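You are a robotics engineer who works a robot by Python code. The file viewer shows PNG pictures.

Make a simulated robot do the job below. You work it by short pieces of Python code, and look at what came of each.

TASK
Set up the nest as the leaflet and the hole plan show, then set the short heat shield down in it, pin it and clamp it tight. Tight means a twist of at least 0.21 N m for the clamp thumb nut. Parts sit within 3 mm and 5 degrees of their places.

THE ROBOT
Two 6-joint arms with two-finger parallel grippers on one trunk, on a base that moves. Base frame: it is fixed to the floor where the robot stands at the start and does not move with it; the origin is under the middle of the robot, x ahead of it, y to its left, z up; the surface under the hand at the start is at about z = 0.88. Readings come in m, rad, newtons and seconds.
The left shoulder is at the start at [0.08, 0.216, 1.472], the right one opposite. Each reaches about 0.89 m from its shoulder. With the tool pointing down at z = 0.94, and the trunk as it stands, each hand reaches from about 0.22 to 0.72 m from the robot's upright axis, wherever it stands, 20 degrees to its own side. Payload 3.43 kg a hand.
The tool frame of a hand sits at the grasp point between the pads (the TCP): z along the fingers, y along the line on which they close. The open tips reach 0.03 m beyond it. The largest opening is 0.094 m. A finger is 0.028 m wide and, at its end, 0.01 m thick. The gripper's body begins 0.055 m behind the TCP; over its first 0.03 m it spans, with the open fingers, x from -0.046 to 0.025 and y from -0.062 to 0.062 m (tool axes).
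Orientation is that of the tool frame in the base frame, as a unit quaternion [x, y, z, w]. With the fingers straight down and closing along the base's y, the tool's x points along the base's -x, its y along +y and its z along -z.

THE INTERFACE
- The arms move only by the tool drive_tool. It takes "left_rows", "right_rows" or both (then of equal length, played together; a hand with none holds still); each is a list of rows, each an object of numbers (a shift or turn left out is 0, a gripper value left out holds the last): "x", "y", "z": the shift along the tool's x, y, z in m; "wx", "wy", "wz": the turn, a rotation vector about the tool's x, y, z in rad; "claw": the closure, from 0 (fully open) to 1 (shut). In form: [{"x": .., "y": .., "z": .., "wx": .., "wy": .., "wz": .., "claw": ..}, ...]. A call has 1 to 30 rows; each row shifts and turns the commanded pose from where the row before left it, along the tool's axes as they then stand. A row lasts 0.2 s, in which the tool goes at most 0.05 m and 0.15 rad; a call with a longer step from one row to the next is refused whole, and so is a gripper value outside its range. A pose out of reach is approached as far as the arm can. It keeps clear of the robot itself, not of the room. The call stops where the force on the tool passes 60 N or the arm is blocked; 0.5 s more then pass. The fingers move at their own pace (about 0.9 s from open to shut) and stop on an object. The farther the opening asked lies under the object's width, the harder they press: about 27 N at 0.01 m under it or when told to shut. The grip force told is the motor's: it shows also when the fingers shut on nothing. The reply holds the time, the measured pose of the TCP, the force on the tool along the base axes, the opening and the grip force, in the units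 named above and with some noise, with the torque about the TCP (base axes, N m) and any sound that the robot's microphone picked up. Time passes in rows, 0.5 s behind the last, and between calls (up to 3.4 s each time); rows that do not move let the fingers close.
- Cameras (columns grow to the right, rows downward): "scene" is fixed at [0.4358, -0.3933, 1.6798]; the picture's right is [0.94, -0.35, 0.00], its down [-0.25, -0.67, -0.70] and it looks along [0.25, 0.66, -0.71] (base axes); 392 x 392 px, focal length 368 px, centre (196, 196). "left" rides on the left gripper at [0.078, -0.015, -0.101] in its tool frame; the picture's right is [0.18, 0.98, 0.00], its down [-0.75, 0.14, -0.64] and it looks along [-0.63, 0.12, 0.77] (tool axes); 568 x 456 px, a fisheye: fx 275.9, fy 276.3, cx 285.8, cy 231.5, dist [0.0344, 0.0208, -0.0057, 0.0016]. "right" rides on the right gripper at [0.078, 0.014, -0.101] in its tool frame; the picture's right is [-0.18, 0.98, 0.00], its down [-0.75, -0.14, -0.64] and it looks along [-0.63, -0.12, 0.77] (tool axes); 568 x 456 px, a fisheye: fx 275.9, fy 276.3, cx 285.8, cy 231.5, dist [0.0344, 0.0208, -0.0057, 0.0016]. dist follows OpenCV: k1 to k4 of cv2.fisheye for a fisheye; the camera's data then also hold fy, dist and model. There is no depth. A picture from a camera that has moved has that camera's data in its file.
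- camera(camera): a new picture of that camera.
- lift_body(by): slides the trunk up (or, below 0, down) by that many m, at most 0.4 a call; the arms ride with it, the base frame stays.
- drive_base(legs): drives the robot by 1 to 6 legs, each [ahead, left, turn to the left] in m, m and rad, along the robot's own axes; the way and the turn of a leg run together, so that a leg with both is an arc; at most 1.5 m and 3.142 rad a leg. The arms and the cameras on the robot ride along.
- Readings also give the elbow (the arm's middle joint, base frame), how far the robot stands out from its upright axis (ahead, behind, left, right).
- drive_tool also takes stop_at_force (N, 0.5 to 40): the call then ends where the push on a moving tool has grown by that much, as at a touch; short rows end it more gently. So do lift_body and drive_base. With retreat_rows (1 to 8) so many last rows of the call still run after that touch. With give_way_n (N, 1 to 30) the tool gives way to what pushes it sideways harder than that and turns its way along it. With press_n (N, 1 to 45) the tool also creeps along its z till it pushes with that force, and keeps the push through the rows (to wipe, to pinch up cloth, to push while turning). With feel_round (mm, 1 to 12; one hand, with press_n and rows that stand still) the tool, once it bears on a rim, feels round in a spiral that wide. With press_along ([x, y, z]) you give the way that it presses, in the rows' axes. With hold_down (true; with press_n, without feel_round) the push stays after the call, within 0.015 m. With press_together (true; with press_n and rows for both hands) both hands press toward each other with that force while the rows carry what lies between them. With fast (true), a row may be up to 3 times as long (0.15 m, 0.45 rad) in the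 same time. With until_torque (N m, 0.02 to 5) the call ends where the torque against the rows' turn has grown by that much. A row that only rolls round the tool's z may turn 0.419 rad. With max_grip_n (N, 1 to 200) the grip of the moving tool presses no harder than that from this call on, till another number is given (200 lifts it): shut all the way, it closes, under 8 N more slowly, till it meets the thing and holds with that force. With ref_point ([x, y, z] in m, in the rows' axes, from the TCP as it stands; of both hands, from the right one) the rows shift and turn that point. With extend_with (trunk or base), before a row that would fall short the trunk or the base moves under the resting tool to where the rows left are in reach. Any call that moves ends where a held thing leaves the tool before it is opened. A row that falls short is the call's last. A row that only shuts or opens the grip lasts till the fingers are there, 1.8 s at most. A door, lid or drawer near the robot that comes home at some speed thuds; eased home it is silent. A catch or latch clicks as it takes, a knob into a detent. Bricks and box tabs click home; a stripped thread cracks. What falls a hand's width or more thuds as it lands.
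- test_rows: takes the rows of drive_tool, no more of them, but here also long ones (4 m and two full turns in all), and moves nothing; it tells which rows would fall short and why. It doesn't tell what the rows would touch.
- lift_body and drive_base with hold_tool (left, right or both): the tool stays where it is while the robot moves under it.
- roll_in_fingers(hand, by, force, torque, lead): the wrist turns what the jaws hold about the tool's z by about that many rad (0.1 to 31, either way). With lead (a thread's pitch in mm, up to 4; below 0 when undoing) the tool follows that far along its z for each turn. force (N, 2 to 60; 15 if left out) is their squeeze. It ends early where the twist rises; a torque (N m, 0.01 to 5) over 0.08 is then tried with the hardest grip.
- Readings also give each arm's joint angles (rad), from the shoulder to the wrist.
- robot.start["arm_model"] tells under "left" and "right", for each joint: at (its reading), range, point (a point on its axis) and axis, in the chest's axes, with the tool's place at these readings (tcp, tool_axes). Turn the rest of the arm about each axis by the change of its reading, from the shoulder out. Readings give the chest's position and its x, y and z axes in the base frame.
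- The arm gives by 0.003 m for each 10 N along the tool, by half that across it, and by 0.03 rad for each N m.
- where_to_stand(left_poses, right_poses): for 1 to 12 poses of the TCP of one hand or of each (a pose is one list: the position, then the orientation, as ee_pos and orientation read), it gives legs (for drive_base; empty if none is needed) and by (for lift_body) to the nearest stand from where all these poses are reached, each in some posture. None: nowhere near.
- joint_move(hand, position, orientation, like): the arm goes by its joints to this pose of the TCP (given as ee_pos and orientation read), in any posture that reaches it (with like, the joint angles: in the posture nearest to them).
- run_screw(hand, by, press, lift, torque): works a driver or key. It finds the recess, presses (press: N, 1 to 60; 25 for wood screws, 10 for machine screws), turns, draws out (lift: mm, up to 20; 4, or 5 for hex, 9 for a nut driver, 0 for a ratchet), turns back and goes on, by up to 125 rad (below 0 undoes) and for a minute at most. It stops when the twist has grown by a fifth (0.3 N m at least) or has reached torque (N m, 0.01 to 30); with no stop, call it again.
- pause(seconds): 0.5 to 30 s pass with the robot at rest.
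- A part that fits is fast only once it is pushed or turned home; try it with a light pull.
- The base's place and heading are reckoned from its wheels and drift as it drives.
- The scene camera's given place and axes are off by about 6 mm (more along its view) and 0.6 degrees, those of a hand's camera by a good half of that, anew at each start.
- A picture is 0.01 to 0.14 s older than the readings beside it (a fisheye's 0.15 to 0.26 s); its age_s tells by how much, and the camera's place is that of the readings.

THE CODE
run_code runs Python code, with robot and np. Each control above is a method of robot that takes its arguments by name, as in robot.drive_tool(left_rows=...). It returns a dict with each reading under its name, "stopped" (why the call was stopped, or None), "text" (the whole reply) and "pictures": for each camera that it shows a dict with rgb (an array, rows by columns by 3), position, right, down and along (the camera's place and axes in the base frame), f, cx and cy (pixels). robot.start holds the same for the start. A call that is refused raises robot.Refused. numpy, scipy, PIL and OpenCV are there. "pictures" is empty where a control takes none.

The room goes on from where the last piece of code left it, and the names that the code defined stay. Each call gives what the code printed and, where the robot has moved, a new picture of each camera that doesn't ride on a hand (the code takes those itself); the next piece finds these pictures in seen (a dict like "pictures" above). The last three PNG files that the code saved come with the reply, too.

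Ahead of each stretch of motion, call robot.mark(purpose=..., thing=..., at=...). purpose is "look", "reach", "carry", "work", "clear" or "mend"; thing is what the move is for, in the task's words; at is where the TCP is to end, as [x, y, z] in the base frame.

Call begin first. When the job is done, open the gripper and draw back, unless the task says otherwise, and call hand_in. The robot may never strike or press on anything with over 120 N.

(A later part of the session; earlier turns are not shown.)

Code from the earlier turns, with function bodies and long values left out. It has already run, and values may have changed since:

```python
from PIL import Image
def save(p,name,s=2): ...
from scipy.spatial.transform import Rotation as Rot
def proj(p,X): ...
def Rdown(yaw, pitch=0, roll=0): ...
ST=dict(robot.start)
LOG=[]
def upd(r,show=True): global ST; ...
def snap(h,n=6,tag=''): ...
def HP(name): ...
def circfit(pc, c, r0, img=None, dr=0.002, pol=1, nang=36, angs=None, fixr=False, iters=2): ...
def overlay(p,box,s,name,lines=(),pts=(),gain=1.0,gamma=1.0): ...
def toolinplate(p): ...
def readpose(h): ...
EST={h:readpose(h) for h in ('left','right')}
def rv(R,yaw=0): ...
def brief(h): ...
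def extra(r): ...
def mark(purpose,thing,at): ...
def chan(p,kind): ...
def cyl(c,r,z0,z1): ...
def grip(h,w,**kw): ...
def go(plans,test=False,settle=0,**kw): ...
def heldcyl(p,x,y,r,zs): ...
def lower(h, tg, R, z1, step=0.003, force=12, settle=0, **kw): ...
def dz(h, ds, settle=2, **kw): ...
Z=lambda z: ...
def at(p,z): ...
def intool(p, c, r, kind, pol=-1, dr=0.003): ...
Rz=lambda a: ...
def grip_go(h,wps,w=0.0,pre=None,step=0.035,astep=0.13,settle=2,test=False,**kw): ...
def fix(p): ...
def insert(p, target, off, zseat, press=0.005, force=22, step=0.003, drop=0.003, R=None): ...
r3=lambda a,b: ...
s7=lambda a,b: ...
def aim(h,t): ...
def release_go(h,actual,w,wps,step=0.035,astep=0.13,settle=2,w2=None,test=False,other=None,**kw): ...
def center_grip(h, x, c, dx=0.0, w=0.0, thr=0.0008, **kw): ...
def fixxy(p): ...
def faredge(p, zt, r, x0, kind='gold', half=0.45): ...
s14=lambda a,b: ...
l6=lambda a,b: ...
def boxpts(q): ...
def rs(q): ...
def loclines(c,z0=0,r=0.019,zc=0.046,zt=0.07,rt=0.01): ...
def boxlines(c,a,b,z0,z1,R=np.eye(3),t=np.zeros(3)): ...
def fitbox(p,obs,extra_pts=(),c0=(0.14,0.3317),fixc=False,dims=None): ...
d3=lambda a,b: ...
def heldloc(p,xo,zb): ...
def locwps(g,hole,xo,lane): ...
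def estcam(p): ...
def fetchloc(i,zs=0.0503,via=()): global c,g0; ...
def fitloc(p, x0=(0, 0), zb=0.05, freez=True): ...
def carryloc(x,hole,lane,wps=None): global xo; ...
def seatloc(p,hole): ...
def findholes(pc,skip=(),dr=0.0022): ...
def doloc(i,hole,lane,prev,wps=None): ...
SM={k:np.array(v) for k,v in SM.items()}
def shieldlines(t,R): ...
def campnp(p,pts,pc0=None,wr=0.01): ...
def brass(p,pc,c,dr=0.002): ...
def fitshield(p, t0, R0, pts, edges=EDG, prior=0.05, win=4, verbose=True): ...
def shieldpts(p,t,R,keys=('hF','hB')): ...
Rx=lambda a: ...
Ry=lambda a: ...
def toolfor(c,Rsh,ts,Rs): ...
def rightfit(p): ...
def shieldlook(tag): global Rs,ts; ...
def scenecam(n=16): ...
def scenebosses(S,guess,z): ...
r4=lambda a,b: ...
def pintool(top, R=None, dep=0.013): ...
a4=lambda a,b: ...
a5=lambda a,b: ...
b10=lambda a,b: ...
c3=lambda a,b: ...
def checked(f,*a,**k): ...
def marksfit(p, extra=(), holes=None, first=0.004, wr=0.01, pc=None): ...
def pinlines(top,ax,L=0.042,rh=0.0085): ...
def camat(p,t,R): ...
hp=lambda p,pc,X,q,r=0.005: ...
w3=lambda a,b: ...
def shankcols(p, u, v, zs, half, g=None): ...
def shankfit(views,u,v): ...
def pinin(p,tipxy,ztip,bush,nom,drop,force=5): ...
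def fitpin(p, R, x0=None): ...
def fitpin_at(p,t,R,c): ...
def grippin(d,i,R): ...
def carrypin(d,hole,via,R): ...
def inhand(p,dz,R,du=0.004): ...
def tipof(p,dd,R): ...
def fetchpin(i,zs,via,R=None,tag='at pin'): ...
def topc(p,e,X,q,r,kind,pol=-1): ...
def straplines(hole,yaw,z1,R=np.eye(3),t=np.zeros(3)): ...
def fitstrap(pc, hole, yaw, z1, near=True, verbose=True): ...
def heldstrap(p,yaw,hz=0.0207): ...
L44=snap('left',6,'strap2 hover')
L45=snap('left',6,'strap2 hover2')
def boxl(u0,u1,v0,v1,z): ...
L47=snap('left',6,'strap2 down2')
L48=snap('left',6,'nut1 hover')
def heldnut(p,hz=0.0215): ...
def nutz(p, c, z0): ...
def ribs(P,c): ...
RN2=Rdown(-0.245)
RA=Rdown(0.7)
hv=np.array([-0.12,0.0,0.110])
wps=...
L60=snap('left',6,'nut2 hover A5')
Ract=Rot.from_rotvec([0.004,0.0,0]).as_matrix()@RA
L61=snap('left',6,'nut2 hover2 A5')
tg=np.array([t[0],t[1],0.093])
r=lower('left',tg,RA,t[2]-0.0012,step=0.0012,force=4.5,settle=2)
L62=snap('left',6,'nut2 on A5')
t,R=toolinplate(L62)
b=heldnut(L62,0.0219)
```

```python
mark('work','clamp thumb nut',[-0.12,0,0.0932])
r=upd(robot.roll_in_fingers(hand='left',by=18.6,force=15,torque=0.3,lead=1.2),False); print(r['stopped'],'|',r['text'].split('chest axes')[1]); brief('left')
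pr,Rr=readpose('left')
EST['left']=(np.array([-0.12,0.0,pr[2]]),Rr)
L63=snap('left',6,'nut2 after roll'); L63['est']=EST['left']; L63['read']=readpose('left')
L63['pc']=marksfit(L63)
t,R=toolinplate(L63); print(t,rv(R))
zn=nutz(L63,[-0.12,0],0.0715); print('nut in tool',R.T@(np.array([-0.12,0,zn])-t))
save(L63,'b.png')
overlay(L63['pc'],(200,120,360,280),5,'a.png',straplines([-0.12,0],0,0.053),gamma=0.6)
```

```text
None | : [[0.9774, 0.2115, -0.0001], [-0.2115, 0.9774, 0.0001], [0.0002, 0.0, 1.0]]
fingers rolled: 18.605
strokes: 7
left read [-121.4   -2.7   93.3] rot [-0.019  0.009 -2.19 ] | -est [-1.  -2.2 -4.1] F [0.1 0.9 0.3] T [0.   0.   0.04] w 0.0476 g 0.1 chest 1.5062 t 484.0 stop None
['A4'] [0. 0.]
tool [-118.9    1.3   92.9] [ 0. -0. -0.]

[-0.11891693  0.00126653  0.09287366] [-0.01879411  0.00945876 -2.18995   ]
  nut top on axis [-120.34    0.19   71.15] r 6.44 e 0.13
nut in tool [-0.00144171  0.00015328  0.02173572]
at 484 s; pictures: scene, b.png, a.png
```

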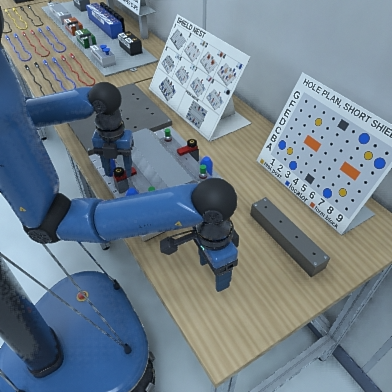

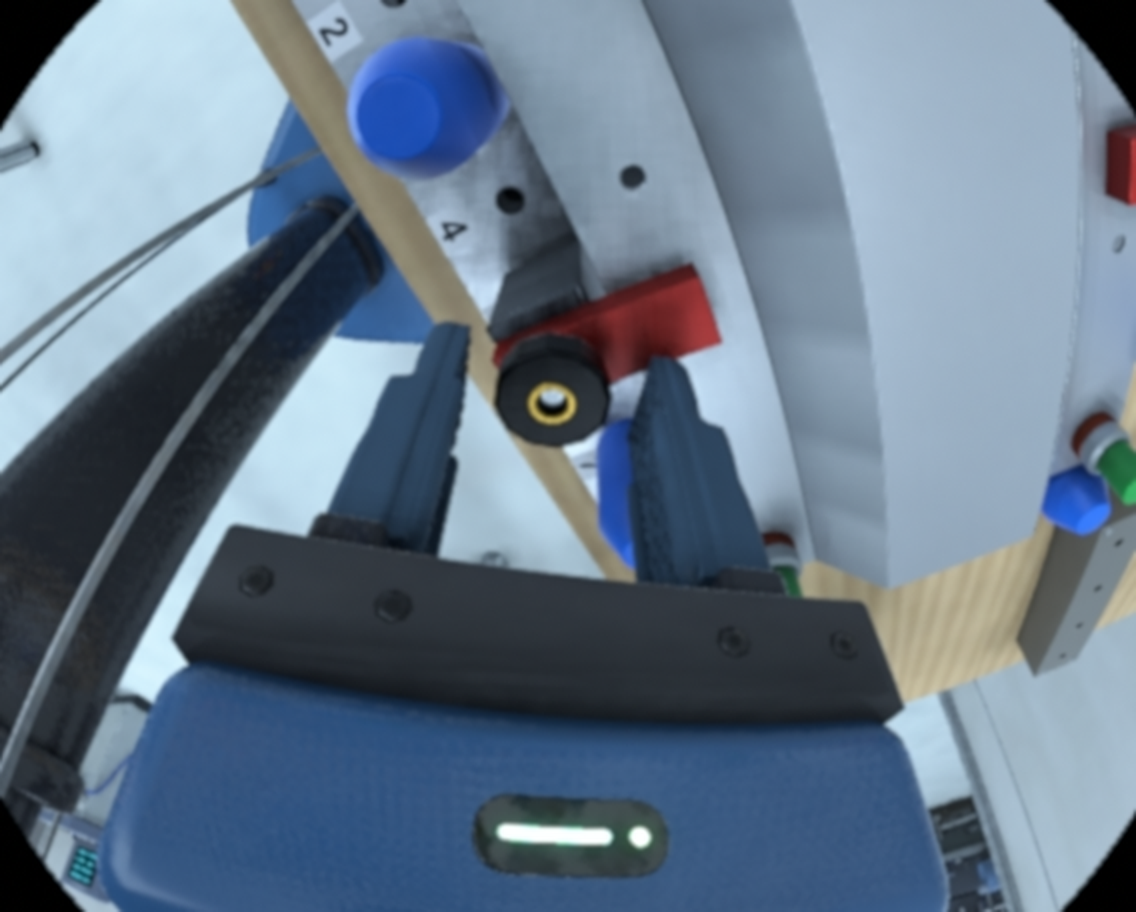

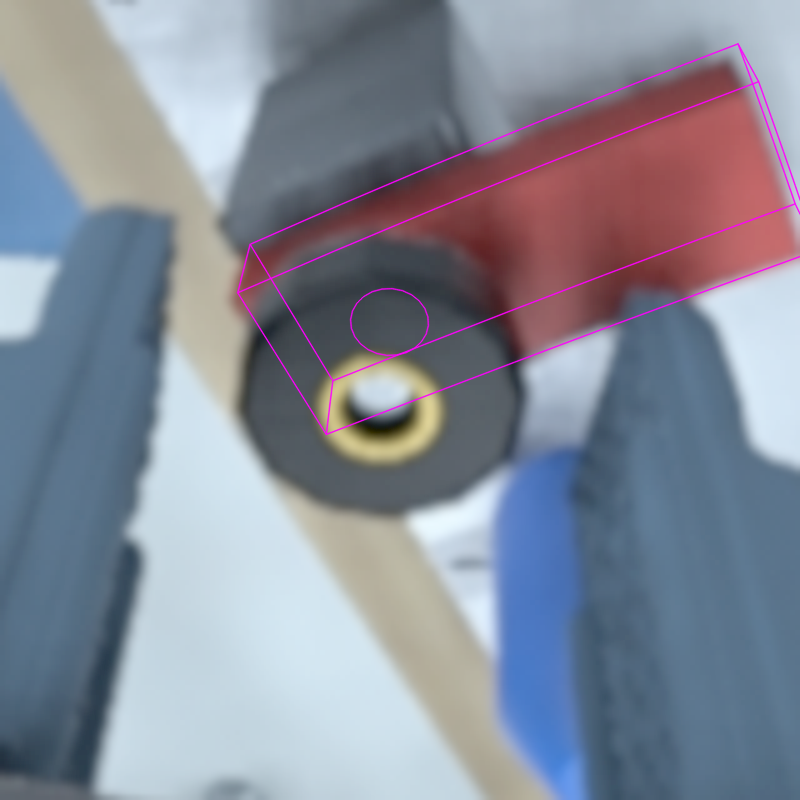

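```python
mark('work','clamp thumb nut',[-0.12,0,0.0905])
r=upd(robot.roll_in_fingers(hand='left',by=12.4,force=15,torque=0.3,lead=1.2),False); print(r['stopped'],'|',r['text'].split('chest axes')[1]); brief('left')
pr,Rr=readpose('left')
EST['left']=(np.array([-0.12,0.0,pr[2]]),Rr)
L64=snap('left',6,'nut2 after roll2'); L64['est']=EST['left']; L64['read']=readpose('left')
L64['pc']=marksfit(L64)
t,R=toolinplate(L64); print(t,rv(R),'tilt',R[:,2],Rr[:,2])
zn=nutz(L64,[-0.12,0],0.0695); print('nut in tool',R.T@(np.array([-0.12,0,zn])-t))
save(L64,'b.png')
overlay(L64['pc'],(200,120,360,280),5,'a.png',straplines([-0.12,0],0,0.053),gamma=0.6)
```

```text
the twist at the wrist rose to the torque asked for | : [[0.9774, 0.2115, -0.0001], [-0.2115, 0.9774, 0.0001], [0.0002, -0.0001, 1.0]]
fingers rolled: 9.948
strokes: 5
stopped: the twist at the wrist rose to the torque asked for
left read [-120.8   -2.8   92.5] rot [-0.013  0.01  -2.754] | -est [-0.8 -2.8 -0.8] F [-0.3 -0.3  0.1] T [-0.01 -0.01 -0.03] w 0.0471 g 0.0 chest 1.5062 t 532.5 stop the twist at the wrist rose to the torque asked for
['A2', 'A9'] [-0.  0.  0. -0.]
tool [-117.6    1.    90.9] [ 0.0002 -0.      0.0005]

[-0.11758644  0.00098326  0.09092294] [-0.01299356  0.01013565 -2.75302032] tilt [-0.01048207  0.00530074 -0.99993101] [-0.01047945  0.00511274 -0.99993202]
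  nut top on axis [-120.13    0.23   70.44] r 6.43 e 0.08
nut in tool [-0.00244849  0.00017758  0.02050435]
at 533 s; pictures: scene, b.png, a.png
```

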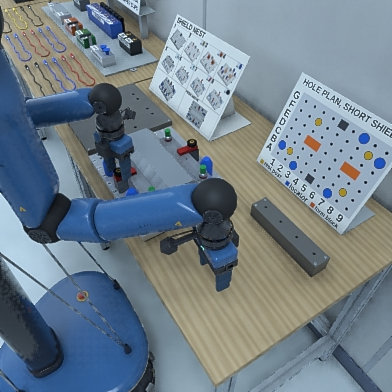

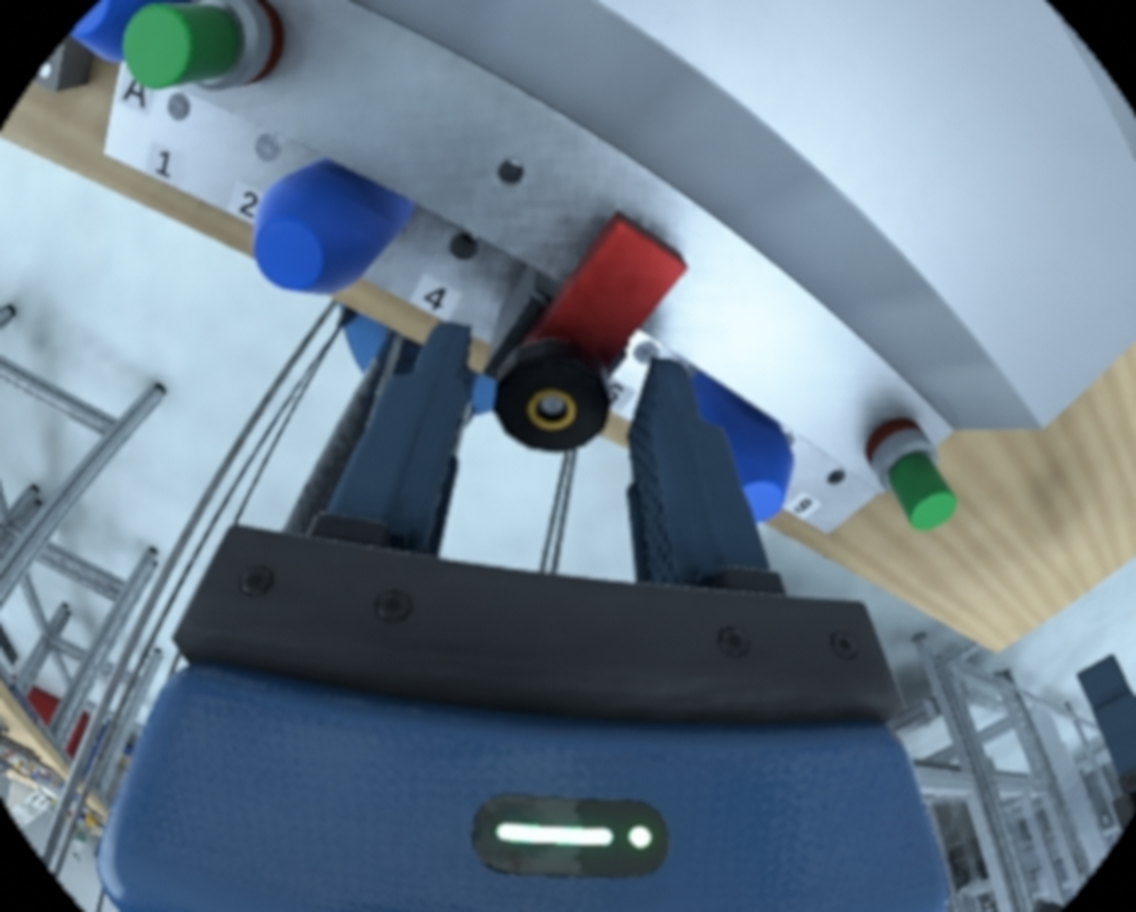

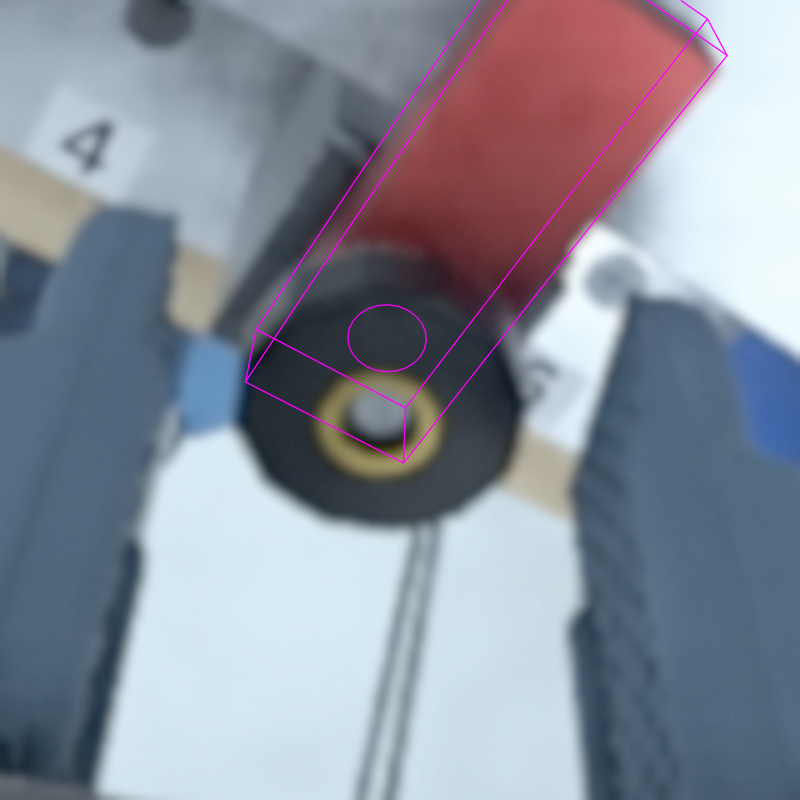

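```python
def fit2(P,names,wr=0.01):
    pc=P['pc']
    for it in range(3):
        pts=[]; used=[]
        for nm in names:
            f=circfit(pc,HP(nm),0.0048,dr=0.003 if it==0 else 0.002,iters=3)
            if f is None: continue
            if it==2: print(nm,(f[0][:2]*1000).round(2),round(f[1]*1000,2),round(f[2],2))
            if f[2]<0.45 and 0.0038<f[1]<0.0058: pts.append((HP(nm),proj(pc,f[0])[0])); used.append(nm)
        pc=campnp(P,pts,pc,wr=wr)
    print(used); return pc
L64['pc']=fit2(L64,['A1','A2','A4','A6','A9'])
t,R=toolinplate(L64); print(t,R[:,2])
zn=nutz(L64,[-0.12,0],0.0695)
for nm,X,rr,k in [('B2',at(HP('B2'),0.079),0.006,'green'),('B8',at(HP('B8'),0.079),0.006,'green')]:
    print(nm,circfit(L64['pc'],X,rr,chan(L64,'G'),dr=0.003,pol=-1,iters=3))
overlay(L64['pc'],(60,20,500,300),2.5 if False else 3,'a.png',straplines([-0.12,0],0,0.053)+cyl([-0.12,0],0.015,0.056,0.069)+cyl(HP('B2')[:2],0.007,0.059,0.079)+cyl(HP('B8')[:2],0.007,0.059,0.079)+cyl(HP('A3')[:2],0.007,0.061,0.061)+cyl(HP('A7')[:2],0.007,0.061,0.061),gamma=0.7)
```

```text
[-0.1  0.   0.2 -0.1 -0.1  0.2  0.1 -0.1 -0.   0. ]
tool [-117.6    0.8   91.1] [ 0.0019 -0.      0.0003]
[-0.1  0.   0.2 -0.1 -0.1  0.2  0.1 -0.1 -0.   0. ]
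tool [-117.6    0.7   91.1] [ 0.0021 -0.      0.0003]
A1 [-119.96  159.92] 4.91 0.06
A2 [-120.12  120.12] 4.92 0.24
A4 [-119.85   39.97] 4.93 0.17
A6 [-120.1   -40.02] 4.75 0.12
A9 [-119.98 -159.97] 4.34 0.11
[-0.1  0.   0.2 -0.1 -0.1  0.2  0.1 -0.1 -0.   0. ]
tool [-117.6    0.7   91.1] [ 0.0021 -0.      0.0003]
['A1', 'A2', 'A4', 'A6', 'A9']
[-0.11756042  0.00073554  0.09113662] [-0.0104805   0.00722411 -0.99991898]
  nut top on axis [-1.2003e+02  6.0000e-02  7.0760e+01] r 6.42 e 0.08
B2 (array([-0.07982082,  0.11939522,  0.079     ]), np.float64(0.008934361648322002), 1.0135778209774025, 6.1781676712094225)
B8 (array([-0.07930598, -0.11948198,  0.079     ]), np.float64(0.00760068689602055), 0.4452780613090556, 1.8630980807948774)
at 533 s; pictures: a.png
```

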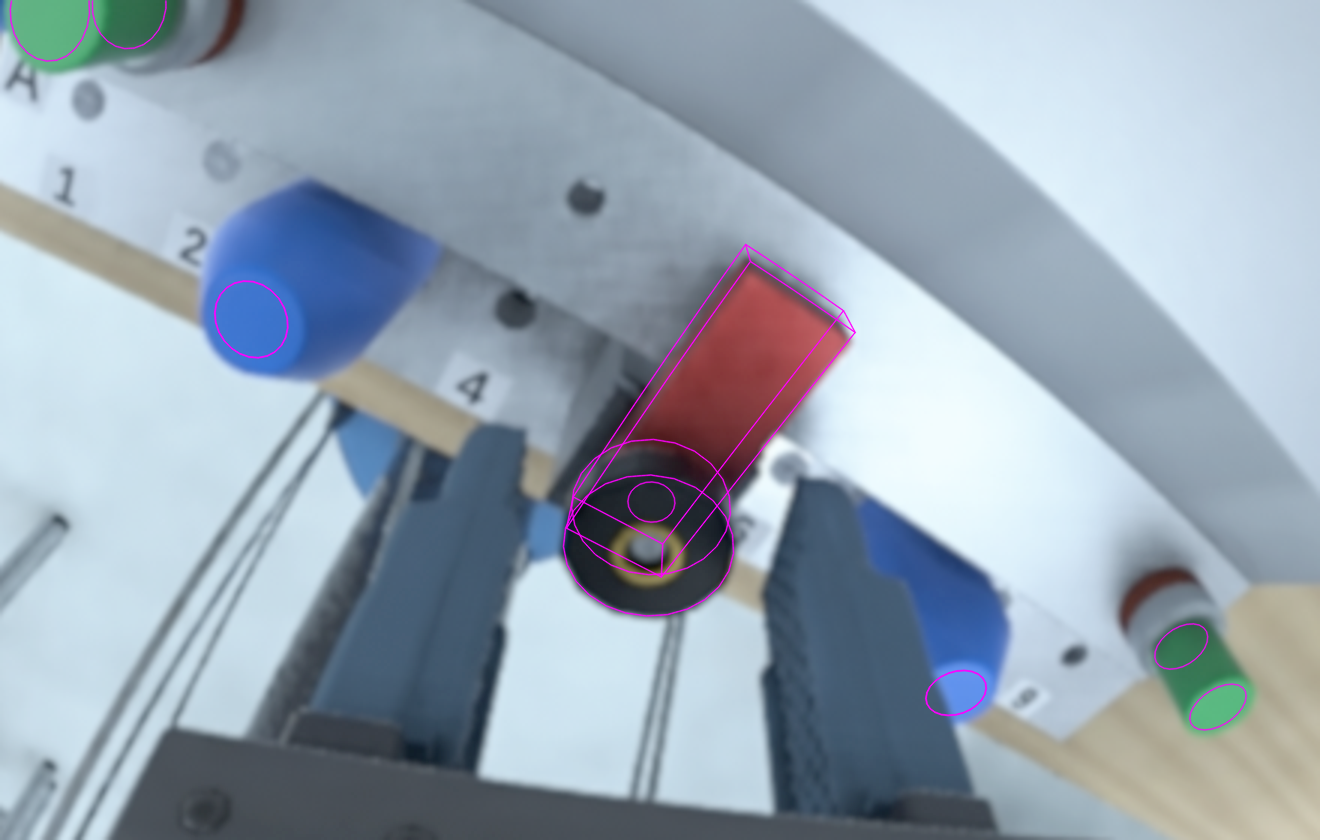

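```python
print(SM.keys(), SM['hB'], SM['hF'])
def feat(P,X,r0,kind,pol,dr=0.002):
    f=circfit(P['pc'],X,r0,chan(P,kind) if kind else None,dr=dr,pol=pol,iters=4)
    return f
FE={'hB':(np.array([-0.08,0.04,0.0408]),0.003,None,1),'pB2':(at(HP('B2'),0.079),0.008,'G',-1),'pB8':(at(HP('B8'),0.079),0.008,'G',-1),'lA3':(at(HP('A3'),0.061),0.009,'G',-1),'lA7':(at(HP('A7'),0.061),0.009,'G',-1)}
for nm,(X,r0,k,pol) in FE.items():
    print(nm)
    for tag,P in (('44',L44),('45',L45),('47',L47),('48',L48),('60',L60),('63',L63),('64',L64)):
        q=proj(P['pc'],X)[0]
        if not(10<q[0]<558 and 10<q[1]<300): continue
        f=feat(P,X,r0,k,pol)
        if f is not None: print('  ',tag,(f[0][:2]*1000).round(2),round(f[1]*1000,2),round(f[2],2),round(f[3],1))
```

```text
dict_keys(['F3', 'F8', 'B2', 'B8', 'hF', 'hB', 'cF3', 'nF3', 'sF', 'tF', 'cF8', 'cB2', 'cB8', 'tF8', 'tB8', 'tB']) [-0.08  0.04  0.  ] [ 0.08 -0.03  0.  ]
hB
   44 [-78.62  39.44] 3.06 0.1 2.6
   45 [-78.48  39.44] 3.24 0.09 1.9
   47 [-79.33  40.98] 2.04 0.7 1.1
   60 [-78.46  39.78] 2.9 0.16 2.5
   63 [-79.18  39.  ] 3.16 0.1 6.7
   64 [-79.55  38.94] 3.12 0.35 5.0
pB2
   44 [-80.1  119.69] 8.82 0.48 1.9
   45 [-79.77 119.67] 8.87 0.4 1.9
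   47 [-79.72 119.93] 9.38 0.35 1.5
   48 [-79.88 120.56] 7.51 0.35 1.1
   64 [-79.71 119.44] 8.86 0.74 3.8
pB8
   44 [ -79.84 -119.37] 7.73 0.42 1.4
   45 [ -79.97 -119.43] 7.72 0.32 1.3
   47 [ -80.09 -119.2 ] 7.47 0.2 1.1
   60 [ -79.99 -119.97] 7.92 0.43 1.5
   64 [ -79.32 -119.43] 7.57 0.22 1.3
lA3
   44 [-121.08   78.46] 8.71 0.41 0.5
   45 [-120.84   78.41] 8.69 0.39 0.5
   47 [-120.93   78.87] 9.02 0.72 0.6
   60 [-119.02   76.74] 10.26 0.78 0.1
   63 [-119.68   79.35] 8.97 0.4 0.5
   64 [-119.62   78.95] 8.77 0.31 0.4
lA7
   44 [-121.    -79.14] 9.18 0.27 1.2
   45 [-120.95  -79.16] 9.23 0.23 1.3
   47 [-120.83  -79.12] 9.22 0.29 1.0
   60 [-121.04  -79.9 ] 9.35 0.09 1.3
   63 [-117.72  -78.73] 11.45 0.88 0.1
   64 [-119.02  -78.96] 8.01 0.59 0.6
at 533 s; pictures: none, as the robot has not moved
```

```python
pr,Rr=readpose('left')
yaw=np.arctan2(-Rr[1,0],-Rr[0,0]); print(yaw)
Rt=Rdown(yaw); w=Rot.from_matrix(Rr.T@Rt).as_rotvec(); print(w)
mark('work','clamp thumb nut',[-0.12,0,0.091])
r=upd(robot.drive_tool(left_rows=[dict(x=-0.0016,y=0.0,wx=float(w[0])*0.8,wy=float(w[1])*0.8),dict(claw=1.0),dict(x=0.0),dict(x=0.0)]),False); extra(r); brief('left')
y0=rv(readpose('left')[1])[2]; T0=np.array(ST['left_wrist_torque'])
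r=upd(robot.drive_tool(left_rows=[dict(wz=0.01) for i in range(28)]+[dict(x=0.0),dict(x=0.0)],until_torque=0.27),False); extra(r); brief('left')
print('turned',y0-rv(readpose('left')[1])[2],T0,ST['left_wrist_torque'])
```

```text
-2.753532951768625
[-8.69799727e-03  7.76594783e-03 -3.37744792e-05]
left read [-120.9   -3.    92.2] rot [-0.011  0.004 -2.754] | -est [-0.9 -3.  -0.3] F [-2.1  1.7  1.4] T [-0.14 -0.14 -0.03] w 0.03 g 27.3 chest 1.5063 t 533.8 stop None
['stopped in row 3 (left hand): the torque grew by the amount asked; the commanded pose is now the measured one']
left read [-120.9   -3.    92.2] rot [-0.011  0.004 -2.76 ] | -est [-0.9 -3.  -0.3] F [-1.7  1.3  1.3] T [-0.05 -0.04 -0.09] w 0.03 g 27.5 chest 1.5062 t 534.8 stop stopped in row 3 (left hand): the torque grew by the amount asked; the commanded pose is now the measured one
turned 0.006322016279584286 [-0.11 -0.17 -0.03] [-0.04, -0.05, -0.09]
at 535 s; pictures: scene
```

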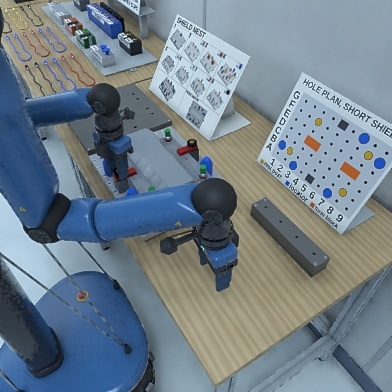

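```python
pr,Rr=readpose('left')
EST['left']=(np.array([-0.1192,0.0,0.091]),Rr)
wps=[(np.array([-0.118,0.002,0.118]),Rdown(-2.74)),(np.array([-0.1,0.07,0.126]),Rdown(-2.6)),(np.array([-0.08,0.2,0.126]),Rdown(-2.3)),(np.array([-0.07,0.33,0.126]),Rdown(-2.0))]
mark('clear','clamp thumb nut',wps[-1][0])
r=checked(release_go,'left',0.091,0.05,wps,step=0.04)
L65=snap('left',6,'final'); L65['est']=EST['left']; L65['read']=readpose('left')
save(L65,'a.png')
R9=snap('right',6,'final'); save(R9,'b.png')
sc=scenecam()
overlay(sc,(70,90,250,250),5,'c.png',[],gamma=0.9)
```

```text
left read [-73.4 326.4 126.6] rot [ 0.     0.002 -1.998] | -est [-3.4 -3.6  0.6] F [ 0.3  0.5 -0.2] T [-0.02 -0.01  0.  ] w 0.05 g 0.1 chest 1.5065 t 538.1 stop None
at 538 s; pictures: scene, a.png, b.png, c.png
```

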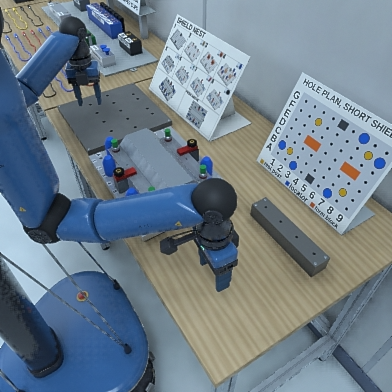

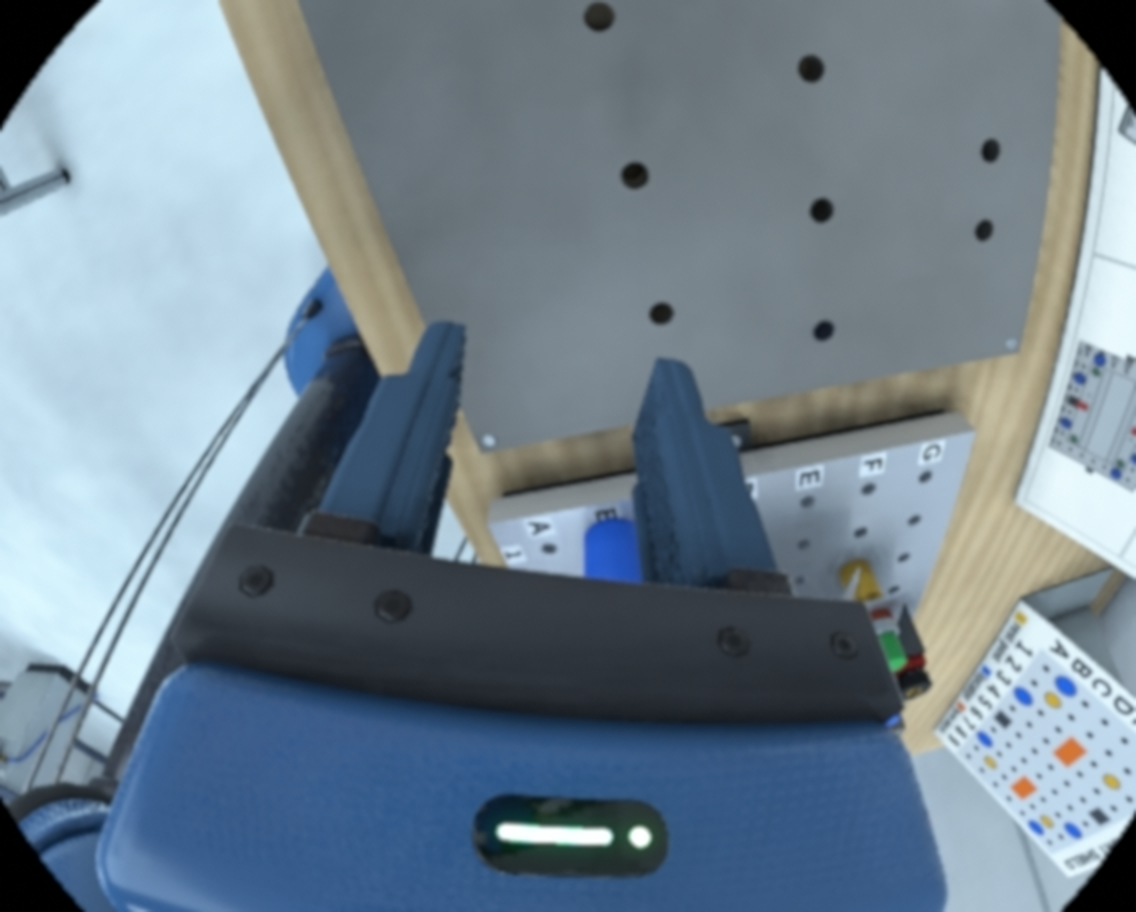

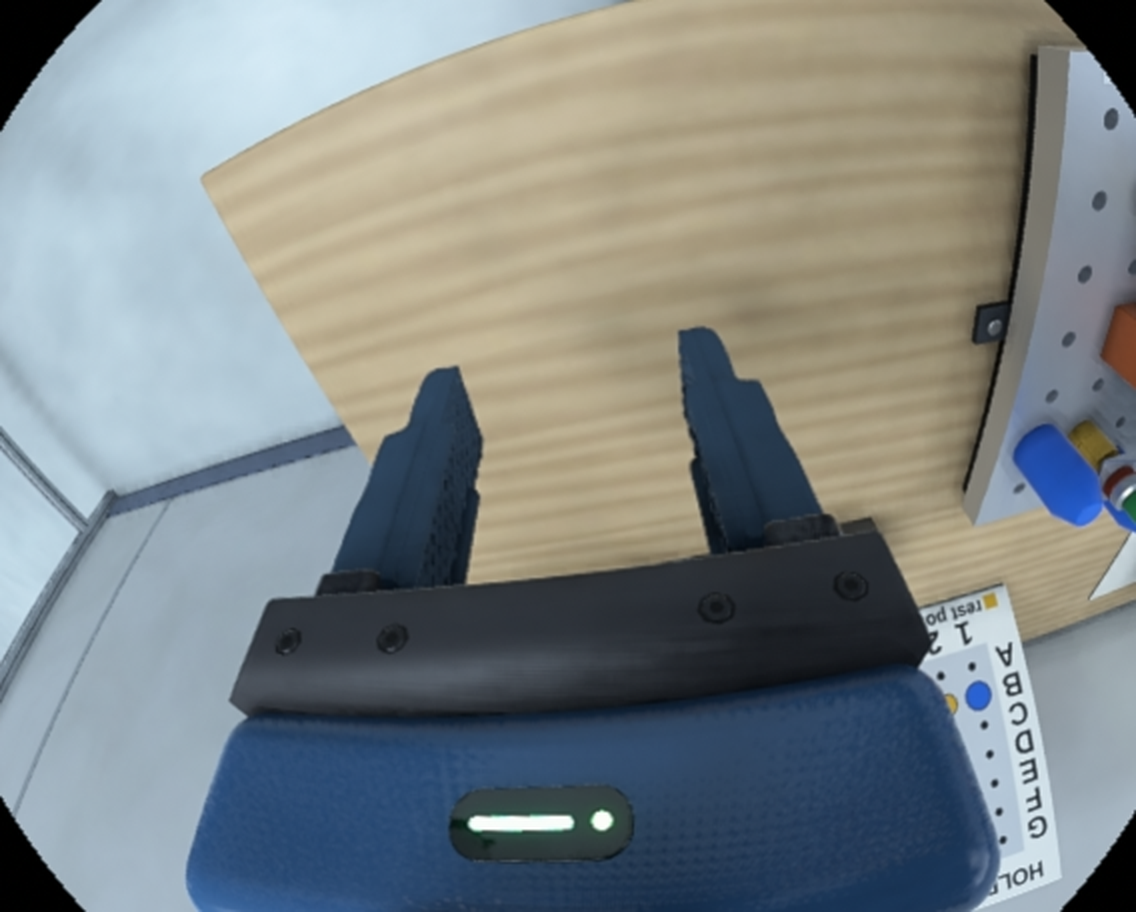

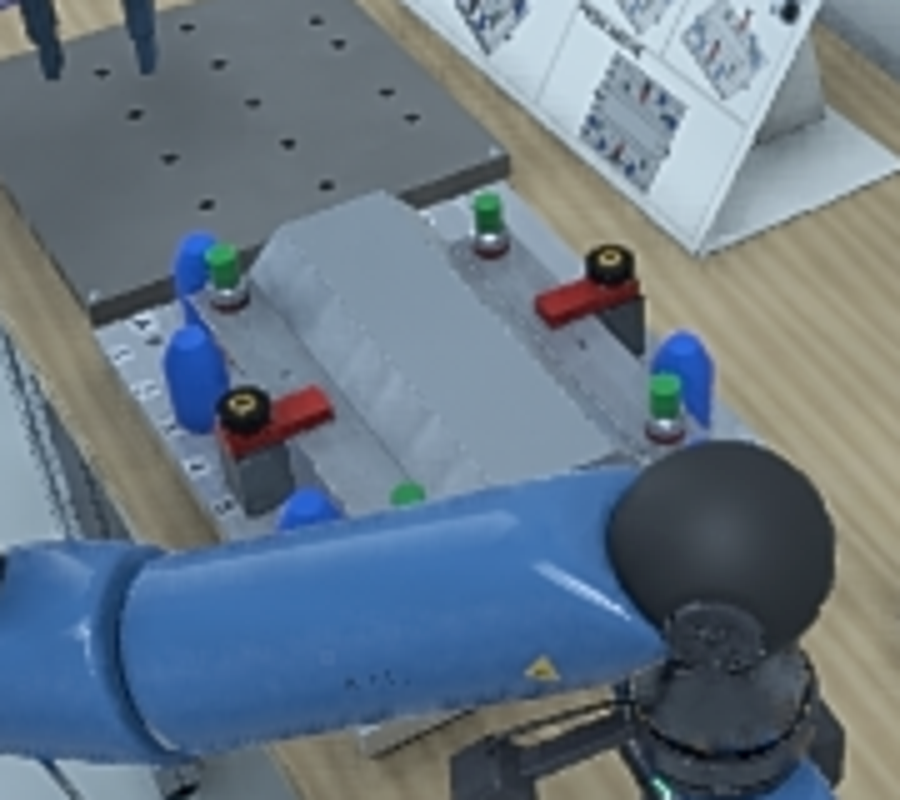

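```python
ls=straplines([-0.12,0],0,0.053)+straplines([0.12,0],np.pi,0.053)
for u in (-0.12,0.12): ls+=cyl([u,0],0.015,0.0695,0.0695)[:1]
for k in ('B2','F3','F8','B8'): ls+=cyl(HP(k)[:2],0.008,0.079,0.079)[:1]
for k in ('B1','A3','A7','G7','F9'): ls+=cyl(HP(k)[:2],0.009,0.060,0.060)[:1]
overlay(sc,(90,110,230,210),7,'a.png',ls,gamma=0.9)
a=robot.start['pictures']['scene']['rgb']; b=robot.camera(camera='scene')['pictures']['scene']['rgb']
Image.fromarray(np.concatenate([a,b],1)).resize((1568,784),Image.LANCZOS).save('b.png')
overlay(L65['pc'] if 'pc' in L65 else estcam(L65),(415,280,485,370),9,'c.png',[],gamma=0.6)
print([ (l.get('clock'),k,l[k]) for l in LOG for k in l if 'sound' in k])
```

```text
[]
at 538 s; pictures: a.png, b.png, c.png
```

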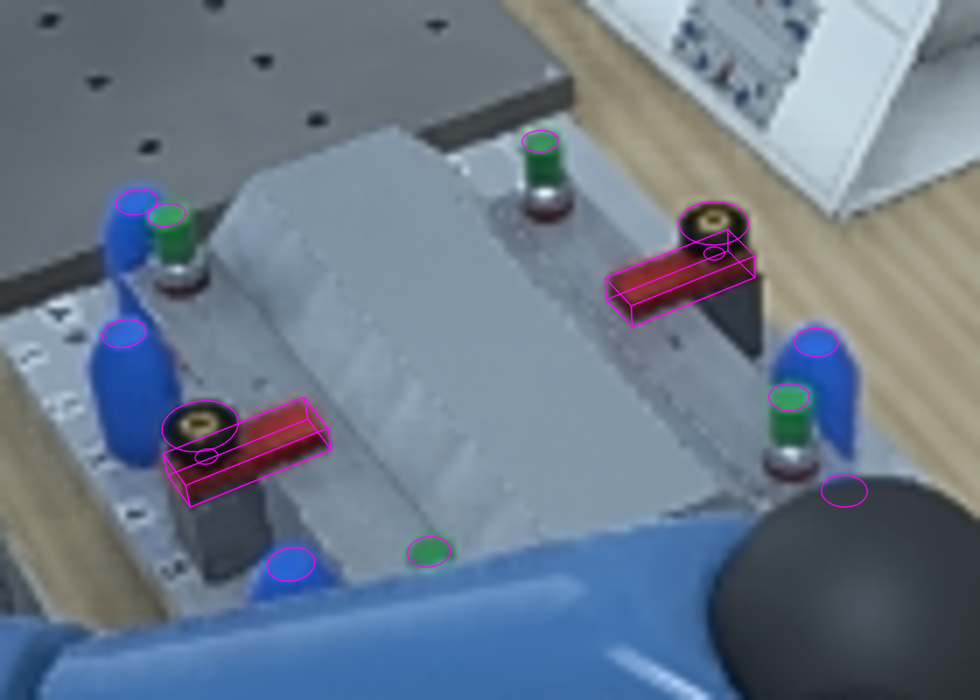

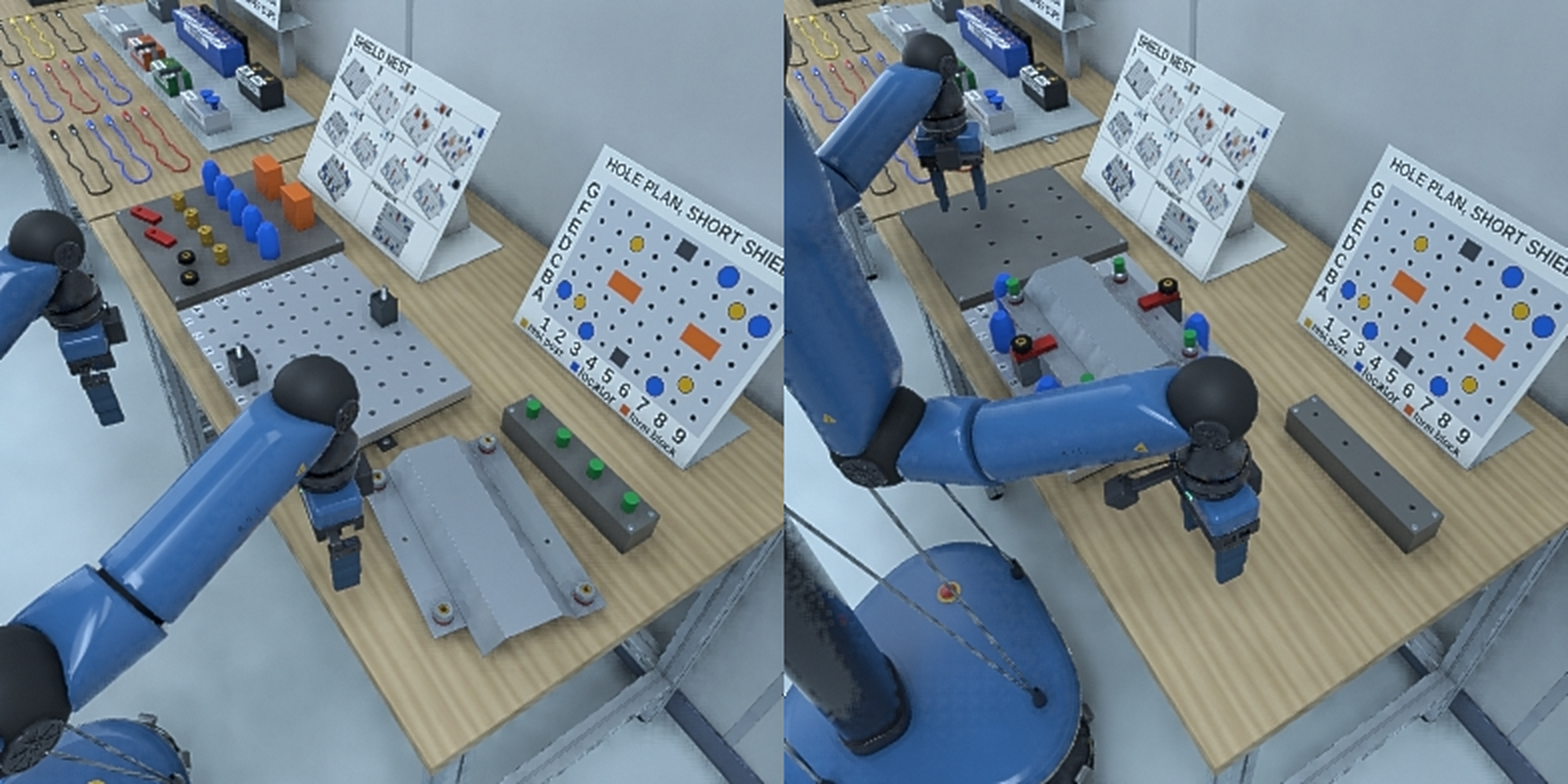

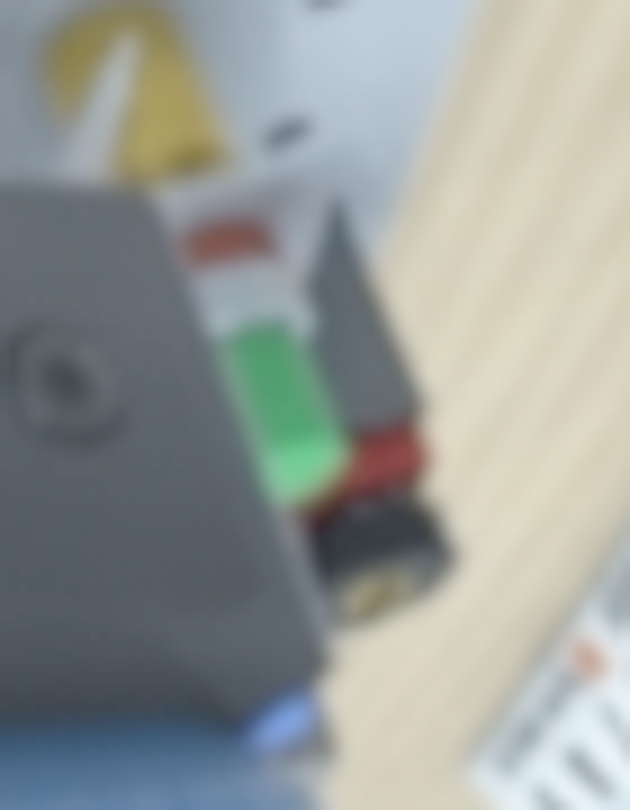

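Request:
hand_in()

```text
Handed in.
```

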